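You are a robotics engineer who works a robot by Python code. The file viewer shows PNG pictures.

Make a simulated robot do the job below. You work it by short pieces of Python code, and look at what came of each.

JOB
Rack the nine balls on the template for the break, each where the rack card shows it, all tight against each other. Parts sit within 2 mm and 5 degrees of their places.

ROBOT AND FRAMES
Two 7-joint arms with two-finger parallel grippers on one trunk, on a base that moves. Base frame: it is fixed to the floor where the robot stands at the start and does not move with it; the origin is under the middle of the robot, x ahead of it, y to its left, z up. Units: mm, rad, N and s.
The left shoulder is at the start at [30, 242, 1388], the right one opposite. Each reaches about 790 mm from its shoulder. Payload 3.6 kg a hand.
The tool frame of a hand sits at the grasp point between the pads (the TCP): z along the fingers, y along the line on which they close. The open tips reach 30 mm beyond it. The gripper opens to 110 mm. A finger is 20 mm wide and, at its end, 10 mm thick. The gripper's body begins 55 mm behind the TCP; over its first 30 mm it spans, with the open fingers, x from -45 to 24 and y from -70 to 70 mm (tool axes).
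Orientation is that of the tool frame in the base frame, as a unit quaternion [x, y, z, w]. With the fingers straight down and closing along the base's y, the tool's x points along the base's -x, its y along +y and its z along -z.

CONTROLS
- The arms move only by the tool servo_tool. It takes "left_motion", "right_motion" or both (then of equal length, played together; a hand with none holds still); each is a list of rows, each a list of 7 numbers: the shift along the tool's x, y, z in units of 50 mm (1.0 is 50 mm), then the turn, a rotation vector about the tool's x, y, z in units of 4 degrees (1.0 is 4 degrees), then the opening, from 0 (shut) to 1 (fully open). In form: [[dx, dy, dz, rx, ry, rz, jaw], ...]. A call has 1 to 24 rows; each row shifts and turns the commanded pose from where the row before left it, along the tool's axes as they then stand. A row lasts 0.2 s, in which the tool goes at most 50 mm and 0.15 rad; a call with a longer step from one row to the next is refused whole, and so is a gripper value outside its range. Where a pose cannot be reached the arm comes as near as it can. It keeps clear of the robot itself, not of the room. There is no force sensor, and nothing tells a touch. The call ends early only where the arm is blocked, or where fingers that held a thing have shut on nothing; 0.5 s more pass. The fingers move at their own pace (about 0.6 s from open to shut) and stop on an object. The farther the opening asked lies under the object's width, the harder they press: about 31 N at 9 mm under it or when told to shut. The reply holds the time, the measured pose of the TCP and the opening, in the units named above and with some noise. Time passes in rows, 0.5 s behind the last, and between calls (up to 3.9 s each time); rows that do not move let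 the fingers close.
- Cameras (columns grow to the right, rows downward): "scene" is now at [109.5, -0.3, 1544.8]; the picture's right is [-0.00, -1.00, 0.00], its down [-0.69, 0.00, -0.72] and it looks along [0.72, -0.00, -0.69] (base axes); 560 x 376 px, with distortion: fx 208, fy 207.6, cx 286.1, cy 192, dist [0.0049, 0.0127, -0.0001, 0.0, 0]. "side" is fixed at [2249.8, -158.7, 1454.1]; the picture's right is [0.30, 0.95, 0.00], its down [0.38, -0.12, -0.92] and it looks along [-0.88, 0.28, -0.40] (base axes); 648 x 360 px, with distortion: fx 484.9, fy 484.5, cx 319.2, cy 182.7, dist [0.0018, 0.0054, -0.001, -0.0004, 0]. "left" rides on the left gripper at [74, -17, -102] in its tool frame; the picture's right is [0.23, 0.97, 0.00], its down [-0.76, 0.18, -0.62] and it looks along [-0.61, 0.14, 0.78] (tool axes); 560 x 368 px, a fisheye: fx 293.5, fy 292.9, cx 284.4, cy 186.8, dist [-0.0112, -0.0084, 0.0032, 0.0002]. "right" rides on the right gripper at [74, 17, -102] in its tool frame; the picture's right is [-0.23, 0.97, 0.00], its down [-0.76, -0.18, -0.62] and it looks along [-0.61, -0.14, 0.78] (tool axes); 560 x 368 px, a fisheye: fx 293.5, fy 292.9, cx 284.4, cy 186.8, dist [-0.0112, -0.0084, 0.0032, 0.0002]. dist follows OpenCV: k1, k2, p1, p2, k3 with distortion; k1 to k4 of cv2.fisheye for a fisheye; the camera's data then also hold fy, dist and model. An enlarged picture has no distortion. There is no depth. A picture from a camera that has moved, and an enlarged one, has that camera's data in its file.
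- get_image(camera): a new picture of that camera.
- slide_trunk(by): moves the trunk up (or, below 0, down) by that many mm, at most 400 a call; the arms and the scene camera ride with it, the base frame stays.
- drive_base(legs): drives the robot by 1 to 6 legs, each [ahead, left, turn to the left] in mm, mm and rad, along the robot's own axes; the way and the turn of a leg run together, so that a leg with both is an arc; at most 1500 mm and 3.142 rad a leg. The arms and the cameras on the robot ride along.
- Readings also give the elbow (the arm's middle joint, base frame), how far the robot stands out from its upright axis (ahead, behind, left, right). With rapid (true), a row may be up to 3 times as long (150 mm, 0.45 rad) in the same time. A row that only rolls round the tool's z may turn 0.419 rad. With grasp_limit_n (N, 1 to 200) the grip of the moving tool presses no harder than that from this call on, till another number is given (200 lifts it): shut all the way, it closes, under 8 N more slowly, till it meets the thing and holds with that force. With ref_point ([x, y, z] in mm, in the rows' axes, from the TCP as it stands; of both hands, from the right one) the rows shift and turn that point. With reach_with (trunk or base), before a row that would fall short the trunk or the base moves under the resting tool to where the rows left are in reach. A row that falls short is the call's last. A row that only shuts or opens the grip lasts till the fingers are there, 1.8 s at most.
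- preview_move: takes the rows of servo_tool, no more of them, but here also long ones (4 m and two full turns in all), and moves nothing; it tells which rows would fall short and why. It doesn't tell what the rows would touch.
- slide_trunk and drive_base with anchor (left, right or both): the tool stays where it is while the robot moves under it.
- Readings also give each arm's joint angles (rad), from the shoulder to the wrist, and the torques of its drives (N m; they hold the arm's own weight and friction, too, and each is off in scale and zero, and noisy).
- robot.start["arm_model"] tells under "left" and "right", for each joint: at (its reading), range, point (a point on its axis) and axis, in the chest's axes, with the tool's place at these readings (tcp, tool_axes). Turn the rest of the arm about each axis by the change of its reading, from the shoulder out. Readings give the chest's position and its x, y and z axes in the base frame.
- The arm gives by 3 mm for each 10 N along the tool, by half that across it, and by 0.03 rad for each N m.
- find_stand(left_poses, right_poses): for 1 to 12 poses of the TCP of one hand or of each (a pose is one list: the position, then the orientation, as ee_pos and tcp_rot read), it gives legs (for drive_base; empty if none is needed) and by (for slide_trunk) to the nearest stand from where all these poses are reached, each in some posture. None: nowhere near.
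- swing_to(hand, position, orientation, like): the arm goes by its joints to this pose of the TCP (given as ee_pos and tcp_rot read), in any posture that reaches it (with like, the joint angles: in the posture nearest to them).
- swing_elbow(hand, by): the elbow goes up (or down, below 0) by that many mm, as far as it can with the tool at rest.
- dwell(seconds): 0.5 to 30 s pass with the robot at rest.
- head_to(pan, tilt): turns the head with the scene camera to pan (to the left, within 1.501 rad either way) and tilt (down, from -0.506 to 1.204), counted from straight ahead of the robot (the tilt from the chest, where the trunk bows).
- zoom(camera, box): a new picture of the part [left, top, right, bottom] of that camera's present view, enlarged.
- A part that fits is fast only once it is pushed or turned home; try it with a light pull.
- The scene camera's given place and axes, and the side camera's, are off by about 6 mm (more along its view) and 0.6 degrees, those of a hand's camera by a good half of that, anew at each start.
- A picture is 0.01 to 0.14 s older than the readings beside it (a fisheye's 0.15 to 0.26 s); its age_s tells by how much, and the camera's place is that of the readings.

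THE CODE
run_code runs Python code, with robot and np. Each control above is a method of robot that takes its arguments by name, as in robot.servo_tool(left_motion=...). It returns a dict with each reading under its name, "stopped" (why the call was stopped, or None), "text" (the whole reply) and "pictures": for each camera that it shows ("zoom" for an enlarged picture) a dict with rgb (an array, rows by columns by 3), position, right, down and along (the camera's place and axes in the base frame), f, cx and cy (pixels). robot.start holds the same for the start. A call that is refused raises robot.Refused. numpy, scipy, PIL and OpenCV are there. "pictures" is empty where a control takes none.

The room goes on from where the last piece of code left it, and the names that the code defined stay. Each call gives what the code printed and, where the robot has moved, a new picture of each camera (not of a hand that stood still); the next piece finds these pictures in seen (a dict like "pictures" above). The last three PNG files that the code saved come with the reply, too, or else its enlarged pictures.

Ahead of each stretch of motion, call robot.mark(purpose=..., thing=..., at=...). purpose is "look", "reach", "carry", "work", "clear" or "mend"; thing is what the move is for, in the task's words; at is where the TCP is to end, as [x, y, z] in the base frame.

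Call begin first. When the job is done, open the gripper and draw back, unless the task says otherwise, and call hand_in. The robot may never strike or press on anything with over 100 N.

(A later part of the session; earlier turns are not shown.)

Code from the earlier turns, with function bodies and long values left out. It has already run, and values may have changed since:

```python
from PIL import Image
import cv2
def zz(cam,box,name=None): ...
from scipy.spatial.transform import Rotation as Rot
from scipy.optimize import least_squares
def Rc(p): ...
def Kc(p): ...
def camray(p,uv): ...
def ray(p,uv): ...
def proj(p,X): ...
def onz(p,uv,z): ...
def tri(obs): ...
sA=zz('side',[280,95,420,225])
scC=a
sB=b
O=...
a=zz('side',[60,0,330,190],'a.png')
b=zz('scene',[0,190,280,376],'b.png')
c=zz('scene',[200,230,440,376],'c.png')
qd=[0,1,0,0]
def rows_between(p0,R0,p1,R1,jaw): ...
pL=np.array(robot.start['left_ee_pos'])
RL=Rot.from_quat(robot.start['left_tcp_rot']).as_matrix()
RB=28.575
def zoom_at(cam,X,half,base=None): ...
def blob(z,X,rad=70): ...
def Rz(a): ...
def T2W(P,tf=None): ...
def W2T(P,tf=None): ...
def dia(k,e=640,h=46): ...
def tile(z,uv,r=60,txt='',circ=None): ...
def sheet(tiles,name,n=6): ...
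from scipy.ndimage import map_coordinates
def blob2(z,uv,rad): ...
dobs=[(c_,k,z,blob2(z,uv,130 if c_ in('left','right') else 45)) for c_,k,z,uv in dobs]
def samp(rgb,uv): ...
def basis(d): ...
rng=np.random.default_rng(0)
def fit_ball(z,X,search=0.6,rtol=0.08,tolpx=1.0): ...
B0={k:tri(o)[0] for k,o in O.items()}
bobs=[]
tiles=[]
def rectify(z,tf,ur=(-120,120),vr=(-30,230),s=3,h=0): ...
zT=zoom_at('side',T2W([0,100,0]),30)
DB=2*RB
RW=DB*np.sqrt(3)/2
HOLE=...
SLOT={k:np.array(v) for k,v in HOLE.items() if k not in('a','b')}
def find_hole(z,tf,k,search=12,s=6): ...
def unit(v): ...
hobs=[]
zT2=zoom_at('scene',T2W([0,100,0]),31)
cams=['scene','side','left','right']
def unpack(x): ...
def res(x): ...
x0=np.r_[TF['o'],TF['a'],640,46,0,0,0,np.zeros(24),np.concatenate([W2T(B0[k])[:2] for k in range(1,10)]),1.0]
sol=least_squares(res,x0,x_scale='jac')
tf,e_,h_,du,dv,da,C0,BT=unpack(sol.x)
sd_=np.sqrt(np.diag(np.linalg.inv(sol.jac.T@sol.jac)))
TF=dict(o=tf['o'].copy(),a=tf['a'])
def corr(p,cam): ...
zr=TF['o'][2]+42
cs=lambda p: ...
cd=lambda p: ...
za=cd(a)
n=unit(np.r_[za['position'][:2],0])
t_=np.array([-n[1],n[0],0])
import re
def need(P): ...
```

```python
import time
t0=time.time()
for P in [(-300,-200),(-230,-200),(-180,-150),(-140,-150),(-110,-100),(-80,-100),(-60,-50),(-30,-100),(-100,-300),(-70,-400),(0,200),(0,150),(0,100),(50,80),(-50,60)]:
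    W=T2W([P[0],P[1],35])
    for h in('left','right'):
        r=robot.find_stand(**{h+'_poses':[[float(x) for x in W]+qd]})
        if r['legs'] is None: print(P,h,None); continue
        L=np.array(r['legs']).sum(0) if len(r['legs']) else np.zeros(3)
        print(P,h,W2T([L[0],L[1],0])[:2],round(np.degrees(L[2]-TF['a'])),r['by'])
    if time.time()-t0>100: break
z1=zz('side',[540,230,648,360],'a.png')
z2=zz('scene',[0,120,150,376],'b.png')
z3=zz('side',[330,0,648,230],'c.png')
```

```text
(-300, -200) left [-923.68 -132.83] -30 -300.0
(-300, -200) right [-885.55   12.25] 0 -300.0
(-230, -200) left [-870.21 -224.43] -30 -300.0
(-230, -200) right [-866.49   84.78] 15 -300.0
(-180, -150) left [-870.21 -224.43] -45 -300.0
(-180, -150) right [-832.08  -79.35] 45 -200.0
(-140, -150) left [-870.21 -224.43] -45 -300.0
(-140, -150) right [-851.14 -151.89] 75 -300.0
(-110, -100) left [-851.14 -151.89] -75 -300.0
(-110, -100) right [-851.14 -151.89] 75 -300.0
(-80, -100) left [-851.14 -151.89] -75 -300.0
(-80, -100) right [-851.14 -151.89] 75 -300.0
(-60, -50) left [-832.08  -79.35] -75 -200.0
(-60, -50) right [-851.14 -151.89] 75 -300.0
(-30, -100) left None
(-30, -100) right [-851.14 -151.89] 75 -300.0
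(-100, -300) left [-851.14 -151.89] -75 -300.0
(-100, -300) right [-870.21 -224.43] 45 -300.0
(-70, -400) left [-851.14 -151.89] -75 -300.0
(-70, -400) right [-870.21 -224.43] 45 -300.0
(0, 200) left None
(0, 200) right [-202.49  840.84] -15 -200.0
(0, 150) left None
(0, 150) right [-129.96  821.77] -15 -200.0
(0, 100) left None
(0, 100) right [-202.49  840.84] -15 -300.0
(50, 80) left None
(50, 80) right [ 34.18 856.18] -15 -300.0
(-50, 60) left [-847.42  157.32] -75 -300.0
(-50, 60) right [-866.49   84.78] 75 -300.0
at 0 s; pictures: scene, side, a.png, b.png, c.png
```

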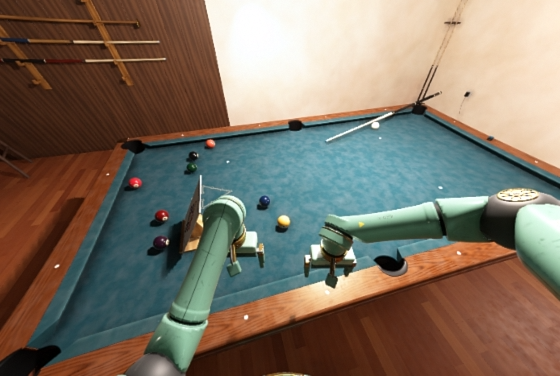

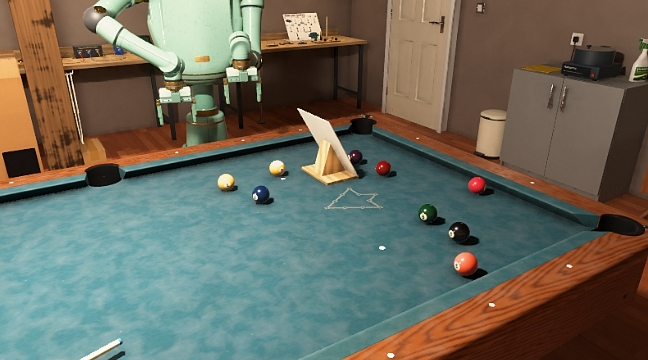

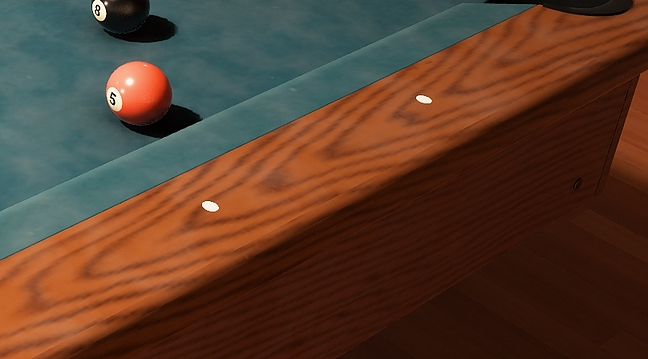

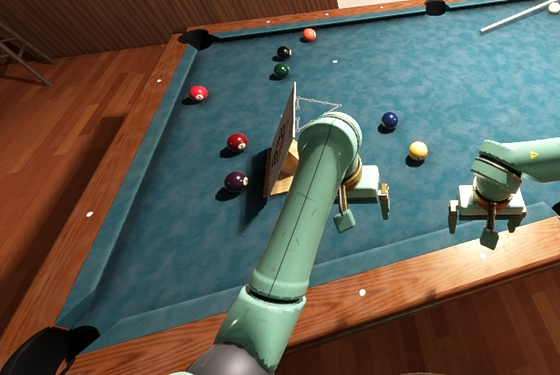

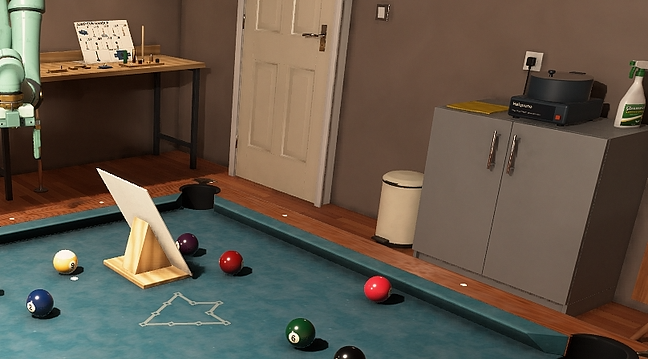

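```python
AM=robot.start['arm_model']
def fk(q,hand='right'):
    m=AM[hand]; R=np.eye(3); t=np.zeros(3); pts=[];ax=[]
    for i in range(7):
        p=np.array(m['point'][i]);a_=unit(m['axis'][i]); pts.append(R@p+t); ax.append(R@a_)
        Ri=Rot.from_rotvec(a_*(q[i]-m['at'][i])).as_matrix(); t=t+R@(p-Ri@p); R=R@Ri
    return R@np.array(m['tcp'])+t, R@np.array(m['tool_axes']).T, np.array(pts), np.array(ax)
LIM=np.array(AM['right']['range'])
def ik(q,p,Rt,it=30):
    q=np.array(q,float)
    for _ in range(it):
        pp,RR,pts,ax=fk(q); e=np.r_[(p-pp)/300,Rot.from_matrix(Rt@RR.T).as_rotvec()]
        if np.linalg.norm(e)<1e-3: break
        J=np.vstack([np.cross(ax,pp-pts).T/300,ax.T])
        q=np.clip(q+J.T@np.linalg.solve(J@J.T+1e-3*np.eye(6),e),LIM[:,0],LIM[:,1])
    return q,np.linalg.norm(e)
def ori(yaw,lean=0,ldir=0):
    """table-frame orientation: tool x (camera side) toward yaw; wrist leaned by lean toward ldir (deg)"""
    y=np.radians(yaw); x=np.array([np.cos(y),np.sin(y),0]); z=np.array([0,0,-1.]); R=np.c_[x,np.cross(z,x),z]
    l=np.radians(ldir); return Rot.from_rotvec(np.radians(lean)*np.array([-np.sin(l),np.cos(l),0])).as_matrix()@R
def chestT(u,v,hd,dz,bow):
    R=Rz(np.radians(hd))@Rot.from_rotvec([0,np.radians(bow),0]).as_matrix()
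    p=np.array([u,v,0.])+R@[0,0,372]; p[2]=1389+dz-759; return p,R
def sim(q,ch,p1,R1,name='',n=12):
    cp,cR=ch; p0,R0,_,_=fk(q); pt=cR.T@(np.array(p1,float)-cp); Rt=cR.T@R1; rv=Rot.from_matrix(R0.T@Rt).as_rotvec(); em=0;ez=1e9
    for s in np.linspace(0,1,n+1)[1:]:
        q,e=ik(q,p0+(pt-p0)*s,R0@Rot.from_rotvec(rv*s).as_matrix()); em=max(em,e); ez=min(ez,(cR@fk(q)[2][3]+cp)[2])
    pts=fk(q)[2]; print(f'{name:10s}',q,'err %.3f'%em,'elb',(cR@pts[3]+cp).round(),'minz %.0f'%ez,'wr',(cR@pts[5]+cp).round(),'ext %.0f'%np.linalg.norm(pts[5]-pts[1])); return q
q0=np.array(robot.start['right_joint angles'])
print('max ext',np.linalg.norm(np.diff(fk(np.r_[q0[:3],0.035,q0[4:]])[2][[1,5]],axis=0)))
def tcp_for(P,R,off=15): return np.array(P,float)-R[:,2]*off
ch=chestT(-868,-100,78,-280,9)
q=sim(q0,ch,np.array([-868,-100,0])+Rz(np.radians(78))@[392,-128,194],ori(258),'lower')
for nm,P,R in [('pre2',BT[2]+[0,0,90],ori(0,35,185)),('pick2',BT[2],ori(0,35,185)),('park2',[70,25,RB],ori(10,52,190)),('pick1',BT[1],ori(0,10,180)),('place1',[0,0,RB],ori(10,40,190)),('pick9',BT[9],ori(-30,10,270))]:
    q=sim(q,ch,tcp_for(P,R),R,nm)
ch=chestT(40,868,-10,-280,9)
S=lambda k:np.r_[SLOT[k],RB]
for nm,P,R in [('pl9',S(9),ori(270,20,90)),('pick3',BT[3],ori(270,15,300)),('pl3',S(3),ori(270,20,80)),('pick5',BT[5],ori(310,48,130)),('pl5',S(5),ori(330,10,30)),('pick7',BT[7],ori(270,10,90)),('pl7',S(7),ori(270,15,90)),('pick6',BT[6],ori(240,10,100)),('pl6',S(6),ori(210,5,90)),('pick4',BT[4],ori(200,10,60)),('pl4',S(4),ori(330,5,90)),('push',[102,7,RB],ori(330,20,30))]:
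    q=sim(q,ch,tcp_for(P,R),R,nm)
f1=zz('right',[60,120,240,270],'a.png'); f2=zz('right',[360,80,540,230],'b.png'); f3=zz('side',[140,45,215,135],'c.png')
```

```text
max ext 601.0072956695918
lower      [ 2.    0.66 -1.74  2.15 -1.93  1.75 -2.21] err 0.000 elb [-398.  141.  413.] minz 235 wr [-661.  257.  384.] ext 336
pre2       [ 0.43  2.38 -1.69  2.09 -2.86  0.38 -3.  ] err 0.949 elb [-397. -181.  545.] minz 354 wr [-281. -163.  281.] ext 353
pick2      [ 0.16  2.09 -1.61  2.1  -2.86  0.8  -3.  ] err 1.075 elb [-337. -135.  478.] minz 478 wr [-314. -151.  190.] ext 349
park2      [-1.14  1.9  -0.19  0.92 -2.86  0.2  -3.  ] err 0.606 elb [-304.  -39.  345.] minz 345 wr [-91.  -2. 152.] ext 564
pick1      [ 0.56  2.3  -2.01  2.19 -2.86  0.14 -3.  ] err 0.991 elb [-388. -210.  516.] minz 377 wr [-343. -215.  230.] ext 328
place1     [-0.56  1.97 -0.74  1.3  -2.86  0.15 -3.  ] err 0.611 elb [-309.  -53.  411.] minz 411 wr [-132.  -22.  184.] ext 513
pick9      [ 0.02  2.23 -1.17  2.24 -2.82  0.01 -2.91] err 0.001 elb [-351.  -95.  514.] minz 428 wr [-325.  -44.  230.] ext 315
pl9        [ 0.24  2.04 -1.59  1.54 -2.86 -0.19 -3.  ] err 0.519 elb [ 14. 331. 460.] minz 460 wr [ -0. 167. 222.] ext 472
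pick3      [-0.59  2.53 -0.5   2.51 -2.76  0.05 -2.92] err 0.092 elb [225. 395. 510.] minz 476 wr [202. 449. 227.] ext 243
pl3        [ 0.16  1.92 -1.58  1.23 -2.86 -0.4  -3.  ] err 0.391 elb [ 21. 318. 427.] minz 427 wr [-17. 117. 222.] ext 523
pick5      [-1.15  2.38 -0.09  1.06 -2.86  0.18 -3.  ] err 0.616 elb [258. 365. 377.] minz 377 wr [397. 208. 177.] ext 547
pl5        [ 0.39  1.87 -1.67  1.02 -2.86 -1.05 -3.  ] err 1.169 elb [  4. 317. 408.] minz 399 wr [-21.  83. 240.] ext 552
pick7      [ 0.76  2.4  -2.26  2.15 -2.86  0.09 -3.  ] err 1.134 elb [-101.  417.  514.] minz 428 wr [-112.  362.  230.] ext 336
pl7        [ 0.39  2.11 -1.75  1.67 -2.86 -0.21 -3.  ] err 0.589 elb [-10. 344. 477.] minz 477 wr [-29. 199. 227.] ext 447
pick6      [-0.64  2.43 -0.72  1.78 -2.68 -0.24 -2.51] err 0.001 elb [208. 370. 488.] minz 481 wr [232. 240. 230.] ext 425
pl6        [-0.27  2.1  -1.32  1.57 -2.5  -0.53 -2.44] err 0.000 elb [ 86. 327. 467.] minz 467 wr [ 29. 166. 233.] ext 467
pick4      [ 0.96  2.4  -2.57  1.68 -2.77 -0.31 -2.97] err 0.051 elb [-137.  428.  481.] minz 472 wr [-245.  331.  230.] ext 444
pl4        [ 0.1   1.9  -1.25  1.13 -2.86 -0.97 -3.  ] err 1.075 elb [ 34. 315. 421.] minz 421 wr [ 63.  89. 242.] ext 538
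push       [-1.15  1.89  0.04  0.26 -2.86 -1.5  -3.  ] err 0.872 elb [123. 307. 344.] minz 343 wr [174.  23. 324.] ext 603
at 0 s; pictures: a.png, b.png, c.png
```

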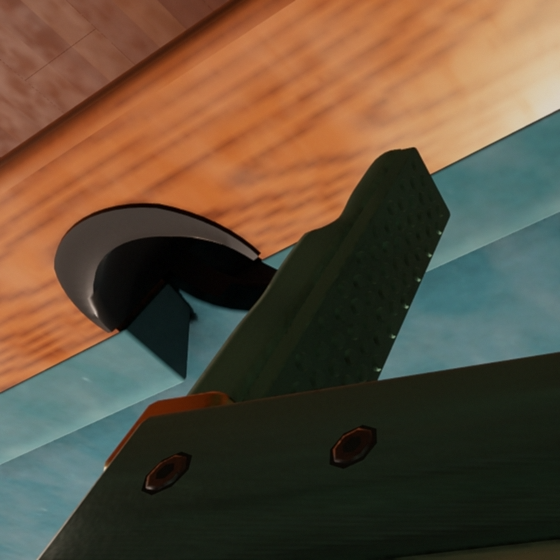

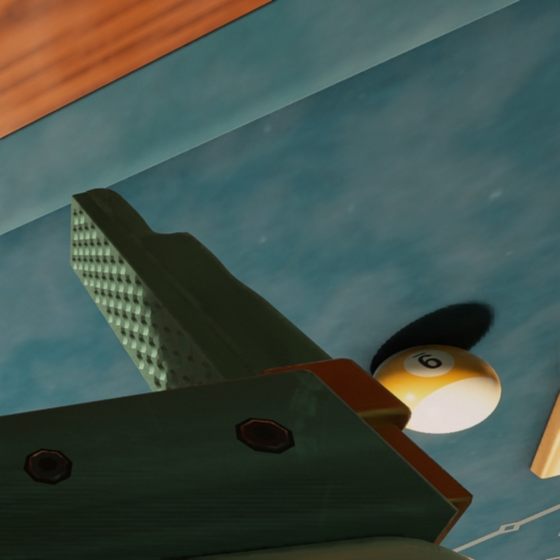

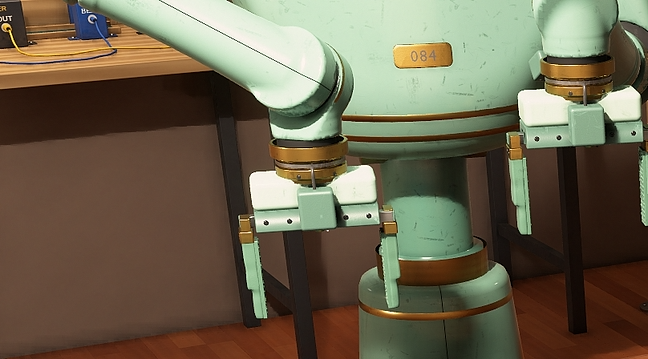

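```python
def all_ik(ch,p1,R1,n=40):
    cp,cR=ch; pt=cR.T@(np.array(p1,float)-cp); Rt=cR.T@R1; out=[]
    for i in range(n):
        q,e=ik(rng.uniform(LIM[:,0]*0.7,LIM[:,1]*0.7),pt,Rt,60)
        if e<2e-3:
            pts=fk(q)[2]@cR.T+cp; s,el,w=pts[1],pts[3],pts[5]; ax=unit(w-s); up=unit(np.array([0,0,1])-ax*ax[2]); v=el-s
            out.append((np.degrees(np.arctan2(v@np.cross(ax,up),v@up)),q,el))
    return sorted(out,key=lambda o:(o[1][5]>0,o[0]))
ch=chestT(-868,-100,78,-280,9)
for nm,P,R in [('pick2',BT[2],ori(0,35,185)),('place1',[0,0,RB],ori(10,40,190))]:
    print(nm)
    for sw,q,el in all_ik(ch,tcp_for(P,R),R,50): print('  %4.0f'%sw,q,el.round())
```

```text
pick2
  -176 [ 0.2   0.27  1.66  1.93  0.81 -1.98 -2.75] [-506.  -87.   54.]
  -166 [ 0.35  0.28  1.73  1.93  0.72 -2.   -2.89] [-493.  -49.   60.]
  -158 [ 0.46  0.3   1.78  1.93  0.64 -2.01 -3.  ] [-481.  -22.   69.]
  -140 [ 0.7   0.36  1.89  1.93  0.45 -1.96  3.  ] [-453.   32.  102.]
  -140 [ 0.7   0.36  1.89  1.93  0.45 -1.96  3.  ] [-453.   32.  102.]
  -121 [ 0.97  0.46  1.98  1.93  0.21 -1.85  2.67] [-418.   75.  155.]
  -121 [ 0.98  0.46  1.99  1.93  0.2  -1.85  2.66] [-417.   75.  157.]
   -94 [ 1.37  0.63  2.07  1.93 -0.1  -1.6   2.2 ] [-371.   95.  250.]
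   -57 [-1.15  2.26 -1.1   1.93 -0.42 -1.17  1.57] [-328.   45.  381.]
   -57 [-1.15  2.26 -1.1   1.93 -0.42 -1.17  1.57] [-328.   45.  381.]
   -47 [-0.95  2.2  -1.15  1.93 -0.48 -1.05  1.4 ] [-323.   18.  410.]
   -13 [-0.1   2.09 -1.51  1.93 -0.46 -0.65  0.71] [-329. -101.  471.]
   -11 [-0.04  2.08 -1.54  1.93 -0.45 -0.63  0.65] [-330. -109.  473.]
     5 [ 0.39  2.1  -1.75  1.93 -0.24 -0.5   0.19] [-345. -168.  475.]
    14 [ 0.63  2.13 -1.86  1.93 -0.04 -0.46 -0.15] [-357. -203.  470.]
    89 [-1.15  0.55  1.1   1.93  1.04 -1.07 -1.85] [-484. -348.  269.]
    89 [-1.15  0.55  1.1   1.93  1.04 -1.07 -1.85] [-484. -348.  269.]
   104 [-0.93  0.46  1.16  1.93  1.07 -1.26 -1.99] [-505. -335.  213.]
   118 [-0.74  0.39  1.22  1.93  1.07 -1.42 -2.1 ] [-518. -312.  167.]
   125 [-0.64  0.36  1.27  1.93  1.07 -1.51 -2.17] [-524. -294.  143.]
   140 [-0.43  0.3   1.36  1.93  1.04 -1.66 -2.29] [-529. -251.  103.]
   159 [-0.16  0.27  1.48  1.93  0.97 -1.83 -2.46] [-527. -185.   68.]
  -135 [ 0.77  0.39  1.91  1.93  2.26  1.94 -1.49] [-443.   46.  115.]
   -51 [-1.04  2.23 -1.13  1.93  2.09  1.1  -2.26] [-325.   30.  398.]
    -7 [ 0.05  2.08 -1.59  1.93  2.42  0.6  -2.88] [-333. -121.  474.]
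    -5 [ 0.12  2.08 -1.62  1.93  2.45  0.58 -2.94] [-335. -130.  475.]
    -2 [ 0.19  2.09 -1.65  1.93  2.5   0.56 -3.  ] [-338. -141.  476.]
    -2 [ 0.19  2.09 -1.66  1.93  2.5   0.56 -3.  ] [-338. -141.  476.]
     7 [ 0.45  2.11 -1.78  1.93  2.69  0.49  3.  ] [-348. -177.  475.]
     8 [ 0.46  2.11 -1.78  1.93  2.71  0.49  2.99] [-349. -179.  474.]
    14 [ 0.62  2.13 -1.85  1.93  2.86  0.46  2.77] [-357. -202.  470.]
    37 [ 1.14  2.25 -2.03  1.93 -2.86  0.52  1.9 ] [-394. -278.  433.]
    37 [ 1.14  2.25 -2.03  1.93 -2.86  0.52  1.9 ] [-394. -278.  433.]
    52 [ 1.42  2.35 -2.08  1.93 -2.68  0.65  1.45] [-421. -316.  394.]
    72 [ 1.73  2.48 -2.08  1.93 -2.63  0.87  1.03] [-456. -344.  331.]
   100 [-1.    0.49  1.14  1.93 -2.74  1.2   0.53] [-499. -341.  230.]
   105 [-0.92  0.45  1.16  1.93 -2.78  1.27  0.43] [-506. -334.  209.]
   167 [-0.05  0.26  1.54  1.93  2.86  1.89 -0.61] [-522. -155.   59.]
place1
  -174 [ 0.45  0.58  1.24  1.29  0.41 -1.46 -2.86] [-410.  -36.  114.]
  -168 [ 0.52  0.56  1.28  1.29  0.35 -1.45 -2.93] [-411.  -20.  116.]
  -162 [ 0.59  0.54  1.33  1.29  0.29 -1.45 -3.  ] [-411.   -4.  120.]
  -162 [ 0.59  0.54  1.33  1.29  0.29 -1.45 -3.  ] [-411.   -4.  120.]
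  -140 [ 0.84  0.51  1.52  1.29  0.05 -1.38  3.  ] [-407.   50.  148.]
   -80 [ 1.53  0.63  2.02  1.29 -0.57 -0.94  2.23] [-367.  107.  288.]
   -58 [ 1.77  0.74  2.17  1.29 -0.75 -0.72  1.94] [-348.   88.  340.]
   -39 [-1.15  2.28 -0.86  1.29 -0.87 -0.52  1.65] [-332.   55.  377.]
    -6 [-0.72  2.04 -0.73  1.29 -0.61 -0.18  0.73] [-312.  -27.  410.]
     1 [-0.62  1.99 -0.73  1.29 -0.24 -0.14  0.24] [-310.  -45.  411.]
     2 [-0.61  1.99 -0.73  1.29 -0.2  -0.14  0.19] [-310.  -47.  411.]
     3 [ 2.56  1.17  2.4   1.29 -0.08 -0.14  0.05] [-310.  -51.  411.]
     8 [ 2.66  1.2   2.39  1.29  0.31 -0.14 -0.41] [-308.  -65.  409.]
     9 [-0.47  1.93 -0.75  1.29  0.36 -0.15 -0.47] [-308.  -67.  409.]
    11 [-0.44  1.92 -0.76  1.29  0.46 -0.15 -0.6 ] [-308.  -71.  408.]
    22 [ 2.97  1.3   2.29  1.29  0.91 -0.24 -1.16] [-308. -101.  400.]
    28 [ 0.02  1.8  -0.95  1.29  1.01 -0.3  -1.32] [-308. -116.  394.]
    81 [ 2.26  1.92 -2.38  1.29  1.09 -0.86 -1.91] [-336. -201.  285.]
   107 [-0.47  1.03  0.75  1.29  0.99 -1.09 -2.11] [-358. -198.  219.]
   120 [-0.3   0.93  0.8   1.29  0.92 -1.2  -2.22] [-370. -184.  187.]
   142 [-0.04  0.79  0.92  1.29  0.78 -1.34 -2.4 ] [-388. -147.  144.]
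   158 [ 0.13  0.7   1.02  1.29  0.67 -1.41 -2.55] [-398. -112.  124.]
   160 [ 0.15  0.69  1.03  1.29  0.65 -1.42 -2.57] [-400. -107.  122.]
   166 [ 0.22  0.66  1.08  1.29  0.6  -1.43 -2.63] [-403.  -91.  118.]
  -158 [ 0.63  0.53  1.36  1.29  2.56  1.44 -0.73] [-411.    6.  124.]
  -143 [ 0.8   0.51  1.49  1.29  2.44  1.39 -0.89] [-409.   42.  143.]
  -134 [ 0.91  0.51  1.57  1.29  2.37  1.35 -0.97] [-405.   62.  159.]
   -29 [-1.03  2.21 -0.8   1.29  2.04  0.41 -1.88] [-324.   32.  393.]
   -16 [ 2.27  1.02  2.39  1.29  2.16  0.28 -2.12] [-317.    2.  405.]
    -3 [-0.68  2.02 -0.73  1.29  2.58  0.16 -2.68] [-311.  -35.  411.]
    -0 [-0.64  2.   -0.73  1.29  2.73  0.15 -2.86] [-310.  -41.  411.]
     1 [-0.61  1.99 -0.73  1.29  2.86  0.14 -3.  ] [-310.  -46.  411.]
    19 [-0.25  1.86 -0.82  1.29 -2.42  0.21  1.99] [-308.  -93.  403.]
    20 [-0.23  1.86 -0.83  1.29 -2.4   0.22  1.95] [-308.  -95.  402.]
    43 [ 0.74  1.75 -1.44  1.29 -2.25  0.46  1.34] [-312. -150.  371.]
    65 [ 1.82  1.81 -2.2   1.29 -2.36  0.69  1.  ] [-323. -186.  326.]
    90 [-0.72  1.16  0.73  1.29 -2.58  0.94  0.66] [-343. -203.  262.]
   115 [ 2.78  2.17 -2.36  1.29 -2.83  1.16  0.33] [-365. -191.  198.]
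   119 [-0.32  0.94  0.79  1.29 -2.86  1.19  0.29] [-369. -187.  190.]
   119 [-0.32  0.94  0.79  1.29 -2.86  1.19  0.29] [-369. -187.  190.]
   119 [ 2.82  2.2  -2.35  1.29 -2.86  1.19  0.29] [-369. -187.  190.]
   119 [ 2.82  2.2  -2.35  1.29 -2.86  1.19  0.29] [-369. -187.  190.]
   119 [-0.32  0.94  0.79  1.29 -2.86  1.19  0.29] [-369. -187.  190.]
   119 [-0.32  0.94  0.79  1.29 -2.86  1.19  0.29] [-369. -187.  190.]
at 0 s; pictures: none, as the robot has not moved
```

```python
ch=chestT(-875,-70,78,-295,10)
q=sim(q0,ch,np.array([-875,-70,0])+Rz(np.radians(78))@[392,-128,194],ori(258),'lower')
for nm,P,R in [('via',[-480,-60,170],ori(220,5,185)),('pre2',BT[2]+[0,0,90],ori(180,15,180)),('pick2',BT[2],ori(180,15,180)),('park2',[64,29,RB],ori(187,40,187)),('pick1',BT[1],ori(170,0,180)),('place1',[0,0,RB],ori(186,22,186)),('pick9',BT[9],ori(200,10,270))]:
    q=sim(q,ch,tcp_for(P,R),R,nm)
for us in (-60,40):
  ch=chestT(us,875,-10,-295,10); qq=q; print(us)
  for nm,P,R in [('pl9',S(9),ori(90,8,60)),('pick3',BT[3],ori(90,15,320)),('pl3',S(3),ori(90,15,80)),('pick5',BT[5],ori(130,38,130)),('mid',S(5)+[200,0,100],ori(50,15,90)),('pl5',S(5),ori(330,10,30)),('pick7',BT[7],ori(60,5,90)),('pl7',S(7),ori(90,5,0)),('pick6',BT[6],ori(30,0,100)),('pl6',S(6),ori(30,0,90)),('pick8',BT[8],ori(90,0,90)),('pl8',S(8),ori(90,0,90)),('pick4',BT[4],ori(90,10,90)),('pl4',S(4),ori(325,0,90)),('push',[100,8,RB],ori(330,20,50))]:
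    qq=sim(qq,ch,tcp_for(P,R),R,nm)
zt=cd(zz('side',[140,0,270,150]))
im=zt['rgb'].copy()
for z_ in range(750,1301,50):
    for y_ in (-200,-150,-100,100,150,200):
        u_,v_=proj(zt,t_*y_+[0,0,z_])[0]; cv2.circle(im,(int(round(u_)),int(round(v_))),1,(255,0,0),-1)
Image.fromarray(cv2.resize(im[:,180:470],None,fx=3,fy=3,interpolation=cv2.INTER_CUBIC)).save('a.png')
```

```text
lower      [ 2.04  0.67 -1.71  2.17 -1.91  1.78 -2.22] err 0.000 elb [-402.  174.  405.] minz 216 wr [-668.  287.  384.] ext 333
via        [ 1.85  2.57 -1.25  2.51 -2.07  2.16 -3.  ] err 0.601 elb [-483. -319.  316.] minz 269 wr [-391.  -60.  405.] ext 242
pre2       [ 1.82  2.47 -1.61  1.73 -2.28  1.64 -3.  ] err 0.072 elb [-455. -303.  314.] minz 314 wr [-204. -159.  317.] ext 435
pick2      [ 2.    2.47 -1.87  1.67 -2.36  1.47 -2.93] err 0.000 elb [-456. -296.  267.] minz 267 wr [-204. -159.  227.] ext 447
park2      [ 2.97  1.92 -2.57  0.81 -2.51  0.94 -2.87] err 0.119 elb [-331. -109.  236.] minz 236 wr [-62.  -7. 201.] ext 575
pick1      [ 1.27  2.57 -2.04  1.98 -1.64  0.9  -2.64] err 0.112 elb [-481. -299.  434.] minz 231 wr [-299. -208.  228.] ext 379
place1     [ 1.36  1.71 -1.78  0.98 -1.63  0.92 -2.83] err 0.000 elb [-318. -119.  332.] minz 332 wr [-76.  -8. 219.] ext 557
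pick9      [ 1.29  2.29 -1.81  2.25 -1.87  0.88 -2.44] err 0.000 elb [-409. -256.  408.] minz 343 wr [-325.  -44.  230.] ext 313
-60
pl9        [ 1.22  1.89 -1.66  1.32 -1.71  1.19 -2.66] err 0.000 elb [-135.  333.  365.] minz 365 wr [ 14. 124. 232.] ext 510
pick3      [ 1.19  1.47 -1.39  2.28 -2.1   1.66 -1.46] err 0.000 elb [-19. 310. 304.] minz 304 wr [216. 461. 227.] ext 304
pl3        [ 1.27  1.88 -1.75  1.18 -1.65  1.02 -2.71] err 0.000 elb [-135.  332.  359.] minz 322 wr [-19. 102. 227.] ext 531
pick5      [ 1.33  0.41 -1.78  0.03 -1.13  0.89 -3.  ] err 0.131 elb [229. 479. 206.] minz 206 wr [439. 308. 104.] ext 601
mid        [ 2.63  1.79 -2.24  1.39  1.78 -1.96  2.36] err 2.215 elb [-89. 321. 284.] minz 86 wr [143. 152. 327.] ext 498
pl5        [ 0.82  1.93 -1.56  1.28  2.3  -1.05  3.  ] err 0.123 elb [-120.  333.  398.] minz 241 wr [-26. 117. 230.] ext 516
pick7      [ 1.03  2.49 -1.96  2.24  1.57 -0.63  1.85] err 0.000 elb [-236.  446.  474.] minz 411 wr [-115.  341.  233.] ext 313
pl7        [ 1.09  1.99 -1.65  1.47  2.21 -1.18  1.1 ] err 0.000 elb [-152.  345.  392.] minz 392 wr [-11. 148. 233.] ext 484
pick6      [ 1.04  1.47 -1.11  1.38  2.02 -1.58  2.8 ] err 0.000 elb [-22. 310. 305.] minz 305 wr [238. 205. 234.] ext 500
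pl6        [ 0.95  1.93 -1.49  1.46  2.27 -1.11  2.16] err 0.000 elb [-127.  334.  392.] minz 314 wr [ 29. 148. 234.] ext 487
pick8      [ 1.32  0.96 -1.06  0.73  1.86 -1.81  1.68] err 0.000 elb [124. 352. 263.] minz 263 wr [368. 200. 234.] ext 582
pl8        [ 0.91  2.07 -1.56  1.72  2.18 -0.95  1.15] err 0.001 elb [-152.  354.  424.] minz 264 wr [  0. 198. 234.] ext 436
pick4      [ 1.03  2.57 -2.3   1.94  2.25 -0.3   0.17] err 0.044 elb [-250.  472.  481.] minz 434 wr [-262.  339.  225.] ext 388
pl4        [-0.13  1.9  -0.82  1.13  2.86 -1.    2.89] err 0.001 elb [-30. 317. 403.] minz 403 wr [ 57.  99. 234.] ext 538
push       [-1.15  1.98  0.04  0.54  2.86 -1.13  2.93] err 0.124 elb [ 59. 319. 334.] minz 334 wr [152.  61. 243.] ext 594
40
pl9        [ 1.3   2.05 -1.85  1.3  -1.57  1.09 -2.87] err 0.000 elb [-79. 356. 376.] minz 376 wr [ 14. 124. 232.] ext 513
pick3      [ 1.11  1.78 -1.52  2.51 -2.13  1.44 -1.42] err 0.035 elb [ -3. 321. 355.] minz 355 wr [218. 455. 224.] ext 242
pl3        [ 1.38  2.02 -1.95  1.11 -1.48  0.95 -2.97] err 0.000 elb [-75. 352. 361.] minz 361 wr [-19. 102. 227.] ext 541
pick5      [ 1.35  1.16 -1.48  0.93 -2.17  0.81 -2.65] err 0.000 elb [170. 327. 277.] minz 277 wr [409. 189. 190.] ext 563
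mid        [ 1.42  2.   -1.44  1.52 -2.08  1.49 -1.91] err 0.000 elb [-66. 348. 369.] minz 288 wr [143. 152. 327.] ext 475
pl5        [ 1.7   2.14 -1.93  1.21 -1.99  1.41 -0.96] err 0.000 elb [-112.  375.  328.] minz 328 wr [-26. 117. 230.] ext 527
pick7      [ 1.    2.57 -2.18  2.07 -1.4   0.41 -2.2 ] err 0.034 elb [-143.  469.  489.] minz 334 wr [-113.  340.  231.] ext 357
pl7        [ 1.03  2.11 -1.83  1.42 -1.29  1.   -2.95] err 0.000 elb [-74. 363. 416.] minz 416 wr [-11. 149. 233.] ext 493
pick6      [ 0.77  1.79 -1.14  1.62 -1.72  1.22 -1.22] err 0.000 elb [ 13. 320. 375.] minz 375 wr [238. 205. 234.] ext 457
pl6        [ 0.96  2.07 -1.72  1.46 -1.22  0.96 -1.84] err 0.000 elb [-59. 355. 416.] minz 384 wr [ 29. 149. 234.] ext 487
pick8      [ 0.96  1.34 -0.9   1.25 -2.22  1.71 -2.41] err 0.000 elb [106. 315. 279.] minz 279 wr [368. 200. 234.] ext 521
pl8        [ 0.92  2.2  -1.8   1.69 -1.2   0.8  -2.81] err 0.000 elb [-79. 378. 446.] minz 297 wr [  0. 198. 234.] ext 443
pick4      [ 1.35  2.57 -2.27  1.68 -1.33  0.7  -3.  ] err 0.410 elb [-186.  478.  411.] minz 411 wr [-177.  290.  191.] ext 444
pl4        [ 0.82  1.9  -1.59  1.17 -1.12  1.08 -0.85] err 0.000 elb [-17. 330. 391.] minz 391 wr [ 57.  99. 234.] ext 533
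push       [ 0.69  1.61 -1.16  0.8  -1.77  1.23 -0.73] err 0.001 elb [ 43. 311. 326.] minz 326 wr [145.  62. 221.] ext 575
at 0 s; pictures: a.png
```

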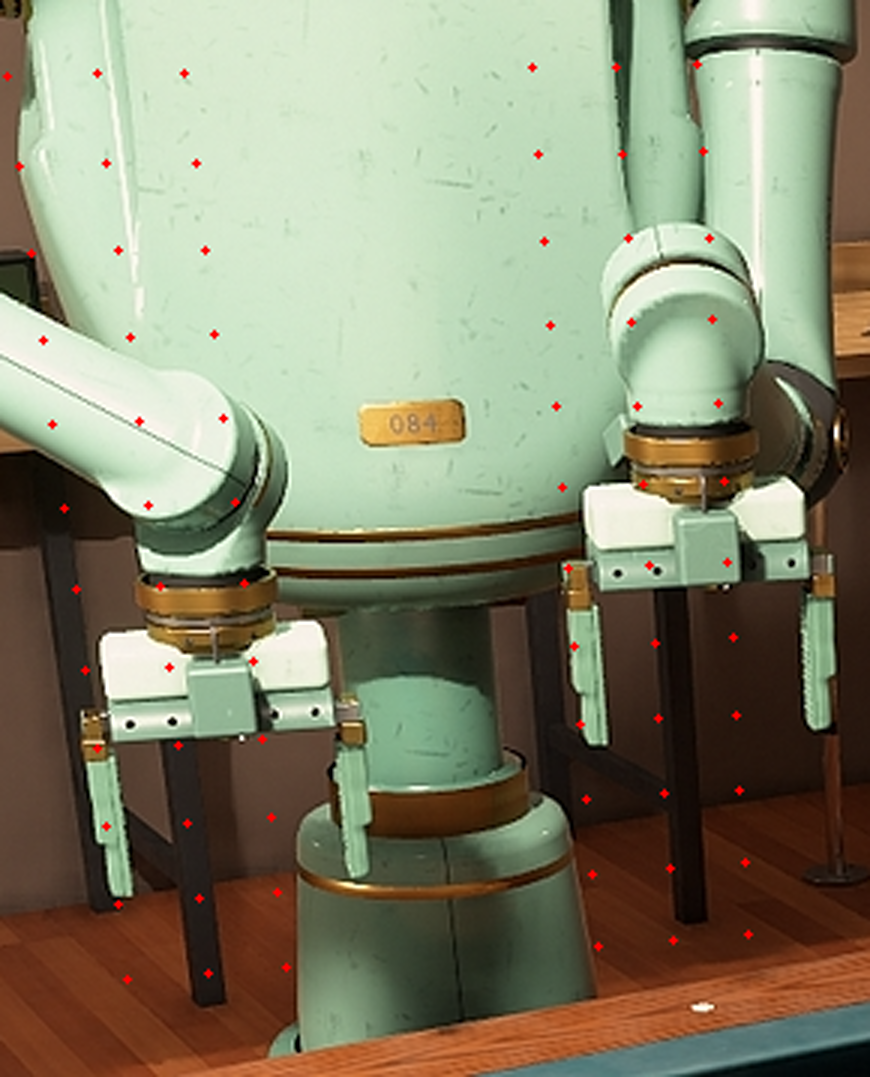

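```python
ST={}
def upd(r):
    for k,v in r.items():
        if k not in('pictures','text'): ST[k]=v
    return r
upd(robot.start)
def leg_to(cur_,tgt):
    th=tgt[2]-cur_[2]; d=Rz(-cur_[2])[:2,:2]@(np.array(tgt[:2])-cur_[:2])
    if abs(th)>1e-6: d=np.linalg.solve(np.array([[np.sin(th),-(1-np.cos(th))],[1-np.cos(th),np.sin(th)]])/th,d)
    return [float(d[0]),float(d[1]),float(th)]
def standW(u,v,hd): return np.r_[T2W([u,v,0])[:2],np.radians(hd)+TF['a']]
def baseT():
    b_=ST['robot x, y, heading']; return np.r_[W2T([b_[0],b_[1],0])[:2],np.degrees(b_[2]-TF['a'])]
tg=standW(-875,-75,70); L=leg_to(np.zeros(3),tg); print(L)
robot.mark(purpose='reach',thing='ball 2',at=[float(x) for x in T2W(BT[2])])
r=upd(robot.drive_base(legs=[L])); print(r['text']); print(baseT())
r=upd(robot.head_to(pan=-1.0,tilt=0.7))
```

```text
[82.10745948921203, -84.82545699028175, 1.4787412565508982]
t: 3.8
left_ee_pos: [28.7, 394.9, 1014.7]
left_tcp_rot: [-0.668, 0.745, 0.0, -0.001]
left_gripper_width: 109.7
left_joint angles: [0.293, -0.077, -0.311, 1.78, 1.293, -2.847, 1.609]
left_joint torques: [6.76, -4.78, 0.13, 5.78, -0.01, 0.02, 0.07]
left_elbow: [-82.7, 152.4, 1094.0]
right_ee_pos: [278.7, 365.6, 952.0]
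right_tcp_rot: [-0.667, 0.745, -0.001, 0.0]
right_gripper_width: 110.2
right_joint angles: [1.307, 0.471, -2.0, 1.646, -2.257, 1.239, -2.161]
right_joint torques: [13.48, 1.77, 5.6, 0.24, -0.05, 0.02, -0.08]
right_elbow: [497.5, 257.4, 1293.5]
trunk travel left (down, up): [-502.0, 261.0]
robot x, y, heading: [109.9, -10.2, 1.463]
stands out: [450.0, 307.0, 299.0, 433.0]
chest position: [108.6, 1.6, 1389.2]
chest axes: [[0.1087, 0.9937, -0.0275], [-0.9941, 0.1087, -0.0001], [0.0029, 0.0274, 0.9996]]
head pan, tilt: [-0.002, 0.768]
[-873.45  -79.03   69.1 ]
at 6 s; pictures: scene, right, left, side
```

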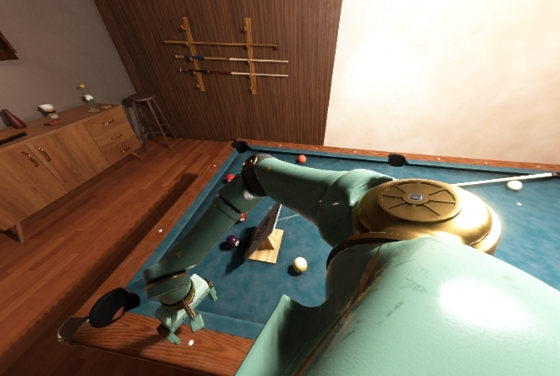

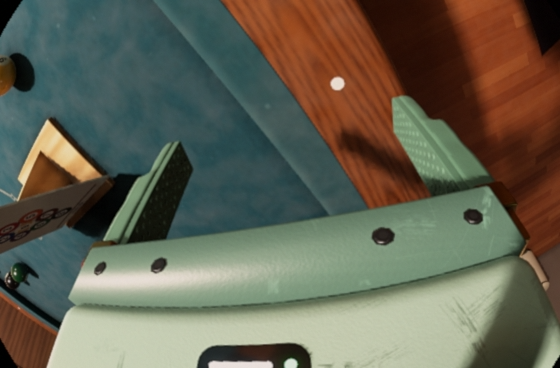

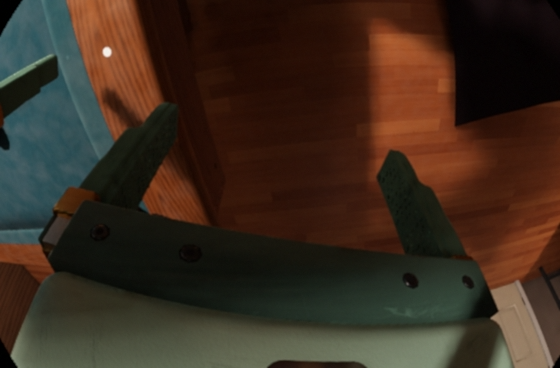

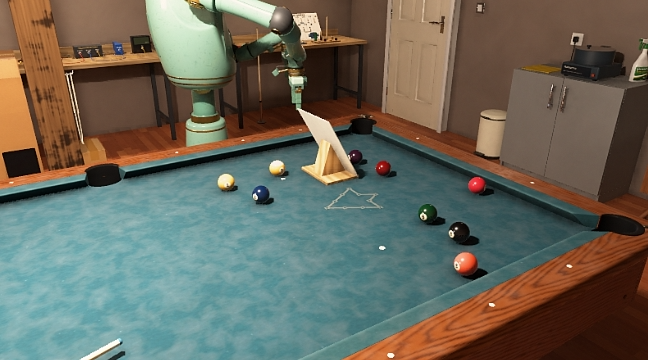

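```python
cur=dict(seen)
for cam,k in(('right',('n',1)),('left',('n',1)),('scene',('n',1)),('scene',('e',-1)),('scene',('e',1)),('scene',('f',0))):
    X=T2W(Rz(da)@dia(k,e_,h_)+[du,dv,0]); z=zoom_at(cam,X,40); uv,_,_=blob(z,X,60); uv=blob2(z,uv,110 if cam!='scene' else 40)
    print(cam,k,W2T(onz(z,uv,X[2])[0])-W2T(X))
z=zz('left',[380,0,560,200]); Image.fromarray(np.clip((z['rgb']/255.)**0.5*255,0,255).astype(np.uint8)).save('a.png')
print('dark corner',W2T(onz(cur['left'],[(456,125),(450,0),(559,103)],0)))
print('sideboard feet',W2T(onz(cur['scene'],[(23,240),(141,157),(168,146),(145,150)],0)))
z=zz('right',[0,170,120,290],'b.png')
z=zz('side',[120,0,320,160],'c.png')
```

```text
right ('n', 1) [-1.6  -5.93  0.  ]
left ('n', 1) [ 4.45 -4.73  0.  ]
scene ('n', 1) [-1.77  0.57  0.  ]
scene ('e', -1) [-8.55  4.44  0.  ]
scene ('e', 1) [-11.34  12.4    0.  ]
scene ('f', 0) [-4.47 21.26  0.  ]
dark corner [[-1588.82   880.86  -758.85]
 [-1508.45   299.    -758.85]
 [-2348.54   754.94  -758.85]]
sideboard feet [[ -85.63 2473.25 -758.85]
 [1374.24 2532.47 -758.85]
 [1752.15 2366.62 -758.85]
 [1566.16 2622.17 -758.85]]
at 6 s; pictures: a.png, b.png, c.png
```

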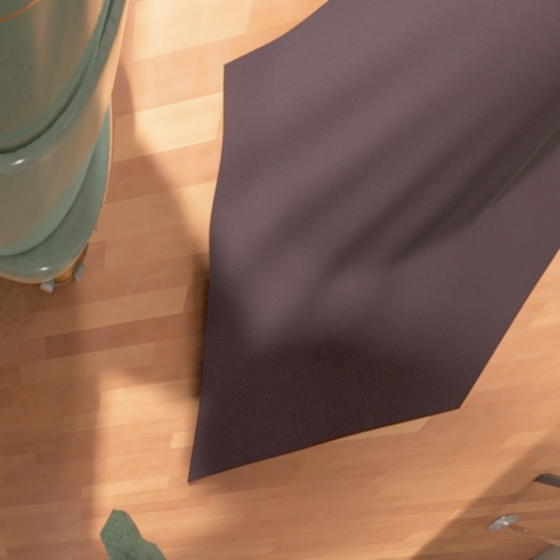

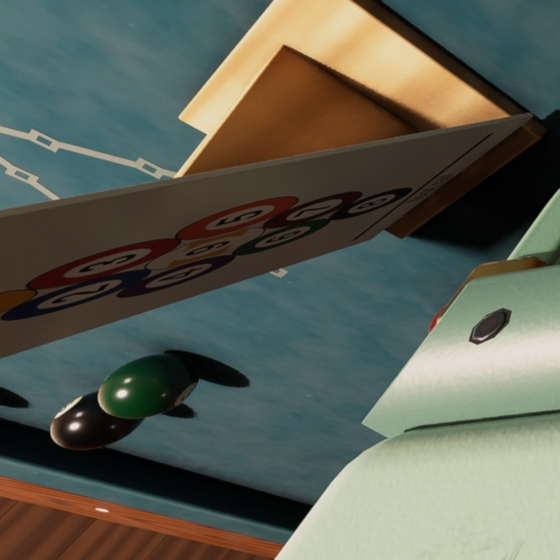

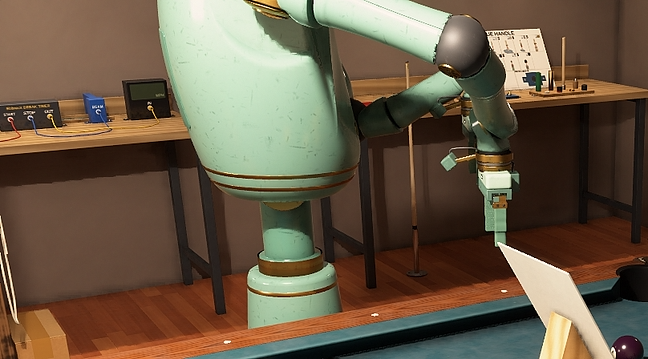

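```python
from scipy.ndimage import gaussian_filter1d
def poseT():
    return W2T(ST['right_ee_pos']), Rz(-TF['a'])@Rot.from_quat(ST['right_tcp_rot']).as_matrix()
def chestNow(): return W2T(ST['chest position']), Rz(-TF['a'])@np.array(ST['chest axes']).T
def par(R):
    """(yaw, lean_x, lean_y) in degrees, lean vector points to where the wrist leans"""
    w=-R[:,2]; ln=np.degrees(np.arccos(np.clip(w[2],-1,1))); ld=np.degrees(np.arctan2(w[1],w[0]))
    R0=(ori(0,ln,ld)@ori(0).T).T@R
    return np.array([np.degrees(np.arctan2(R0[1,0],R0[0,0])),ln*np.cos(np.radians(ld)),ln*np.sin(np.radians(ld))])
def opar(yaw,lean=0,ldir=0): return np.array([yaw,lean*np.cos(np.radians(ldir)),lean*np.sin(np.radians(ldir))])
def Rpar(o): return ori(o[0],np.hypot(o[1],o[2]),np.degrees(np.arctan2(o[2],o[1])))
G=dict(yaw=249.,jaw=1.0)
def nowpar():
    p,R=poseT(); o=par(R); o[0]+=360*np.round((G['yaw']-o[0])/360); return p,o
def plan(wps,step=42,blend=14,end=0.25,start=0.35):
    """wps: (pos, opar, jaw); returns samples with rounded corners and eased ends"""
    p,o=nowpar(); K=[np.r_[p,o,G['jaw']]]+[np.r_[w[0],w[1],w[2]] for w in wps]; dense=[K[0]]
    for a_,b_ in zip(K[:-1],K[1:]):
        n=int(max(np.linalg.norm(b_[:3]-a_[:3]),np.linalg.norm(b_[3:6]-a_[3:6])*2,1)*2)+1
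        dense+=list(np.linspace(a_,b_,n+1)[1:])
    Dn=np.array(dense)
    if blend and len(wps)>1:
        m=min(len(Dn)-1,int(blend*8)); pad=np.pad(Dn,((m,m),(0,0)),mode='reflect',reflect_type='odd'); Dn2=gaussian_filter1d(pad,blend*2,axis=0,mode='nearest')[m:-m]; Dn2[0]=Dn[0];Dn2[-1]=Dn[-1];Dn=Dn2
    Rs=Rot.from_matrix(np.array([Rpar(d[3:6]) for d in Dn])); ang=(Rs[:-1].inv()*Rs[1:]).magnitude()
    c_=np.maximum(np.linalg.norm(np.diff(Dn[:,:3],axis=0),axis=1)/step,ang/0.146)+1e-9; s=np.r_[0,np.cumsum(c_)]; sm=(s[1:]+s[:-1])/2
    v=np.minimum(1,np.minimum(np.sqrt(start**2+1.0*sm),np.sqrt(end**2+0.6*(s[-1]-sm)))); t=np.r_[0,np.cumsum(c_/v)]
    n=max(1,int(np.ceil(t[-1]))); ts=np.linspace(0,t[-1],n+1)
    return np.array([np.interp(ts,t,Dn[:,i]) for i in range(7)]).T
def to_rows(Sm):
    rows=[]
    for a_,b_ in zip(Sm[:-1],Sm[1:]): rows+=rows_between(a_[:3],Rpar(a_[3:6]),b_[:3],Rpar(b_[3:6]),float(np.clip(b_[6],0,1)))
    return [[float(x) for x in r] for r in rows]
def check(Sm,show=True):
    rows=to_rows(Sm); print('rows',len(rows))
    if len(rows)>24: idx=np.unique(np.linspace(0,len(Sm)-1,25).round().astype(int)); rows=to_rows(Sm[idx])
    t=robot.preview_move(right_motion=rows)['text']; print(t); return 'would fall short: row' not in t
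def status():
    p,o=nowpar(); print('tcp',p,'yaw/lean',o,'w',ST['right_gripper_width'],'q',np.array(ST['right_joint angles']),'elb',W2T(ST['right_elbow']).round(),'chest',W2T(ST['chest position']).round(),'stop',ST['stopped'])
def go(Sm,**kw):
    rows=to_rows(Sm); nc=int(np.ceil(len(rows)/24)); per=int(np.ceil(len(rows)/nc))
    for i in range(0,len(rows),per):
        r=upd(robot.servo_tool(right_motion=rows[i:i+per],**kw)); j=min(i+per,len(rows)); G['yaw']=Sm[j,3]; G['jaw']=float(Sm[j,6])
        if r['stopped']: print(r['text']); status(); return False
    status(); return True
def mark(purpose,thing,P): robot.mark(purpose=purpose,thing=thing,at=[float(x) for x in T2W(P)])
def poseW(P,R): return [float(x) for x in np.r_[T2W(P),Rot.from_matrix(Rz(TF['a'])@R).as_quat()]]
for ln in (40,45,50,55):
    R=ori(9,ln,189); print(ln,robot.find_stand(right_poses=[poseW(tcp_for([64,29,RB],R),R)])['text'])
Sm=plan([([-470,120,370],opar(160),1),([-230,-150,430],opar(65,15,180),1)])
check(Sm); q=np.array(ST['right_joint angles']); ch=chestNow()
for s in Sm[4::4]: q=sim(q,ch,s[:3],Rpar(s[3:6]),n=4)
```

```text
40 legs: []
by: -500.0
45 legs: []
by: -500.0
50 legs: []
by: -500.0
55 legs: []
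by: -500.0
rows 24
every row is in reach
           [ 1.38  0.73 -1.93  1.92 -2.31  1.37 -1.73] err 0.000 elb [-376.   22.  565.] minz 543 wr [-567.  201.  441.] ext 393
           [ 1.45  1.02 -1.84  2.13 -2.3   1.53 -1.35] err 0.000 elb [-338.  -55.  596.] minz 573 wr [-514.  157.  506.] ext 342
           [ 1.54  1.33 -1.76  2.27 -2.26  1.68 -1.04] err 0.000 elb [-326. -148.  619.] minz 602 wr [-458.  104.  563.] ext 307
           [ 1.58  1.74 -1.74  2.33 -2.34  1.76 -0.86] err 0.000 elb [-357. -272.  626.] minz 621 wr [-394.   12.  583.] ext 290
           [ 1.62  2.07 -1.69  2.23 -2.38  1.76 -0.72] err 0.000 elb [-415. -355.  624.] minz 624 wr [-329.  -80.  601.] ext 317
           [ 1.69  2.22 -1.66  2.06 -2.39  1.74 -0.61] err 0.000 elb [-449. -385.  613.] minz 613 wr [-279. -150.  613.] ext 361
at 6 s; pictures: scene, side
```

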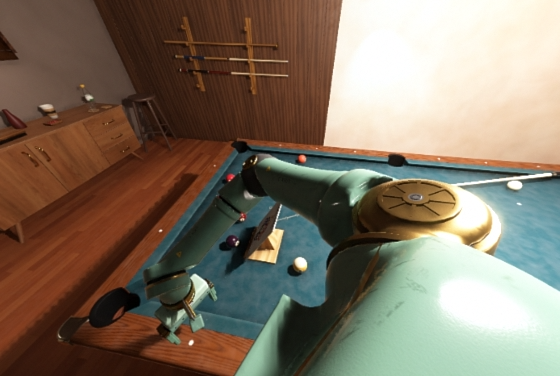

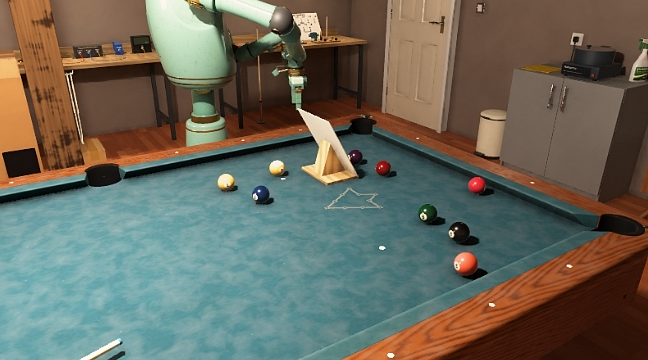

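```python
zr1=zz('right',[290,0,470,140],'a.png')
zl1=zz('left',[60,0,280,150]); Image.fromarray(np.clip((zl1['rgb']/255.)**0.6*255,0,255).astype(np.uint8)).save('b.png')
zt=cd(zz('side',[135,30,260,100]))
im=cv2.resize(zt['rgb'],None,fx=2,fy=2,interpolation=cv2.INTER_CUBIC)
bx,by_,bh=ST['robot x, y, heading']
for z_,rad in((1040,145),(1100,150)):
    for th in np.radians(np.arange(-180,1,10)):
        u_,v_=proj(zt,[bx+rad*np.cos(th+bh),by_+rad*np.sin(th+bh),z_])[0]*2+0.5; cv2.circle(im,(int(round(u_)),int(round(v_))),2,(255,0,0),-1)
Image.fromarray(im).save('c.png')
print(W2T(zr1['position']),W2T(zl1['position']))
```

```text
[-655.77  178.4   294.45] [-857.8   258.69  356.85]
at 6 s; pictures: a.png, b.png, c.png
```

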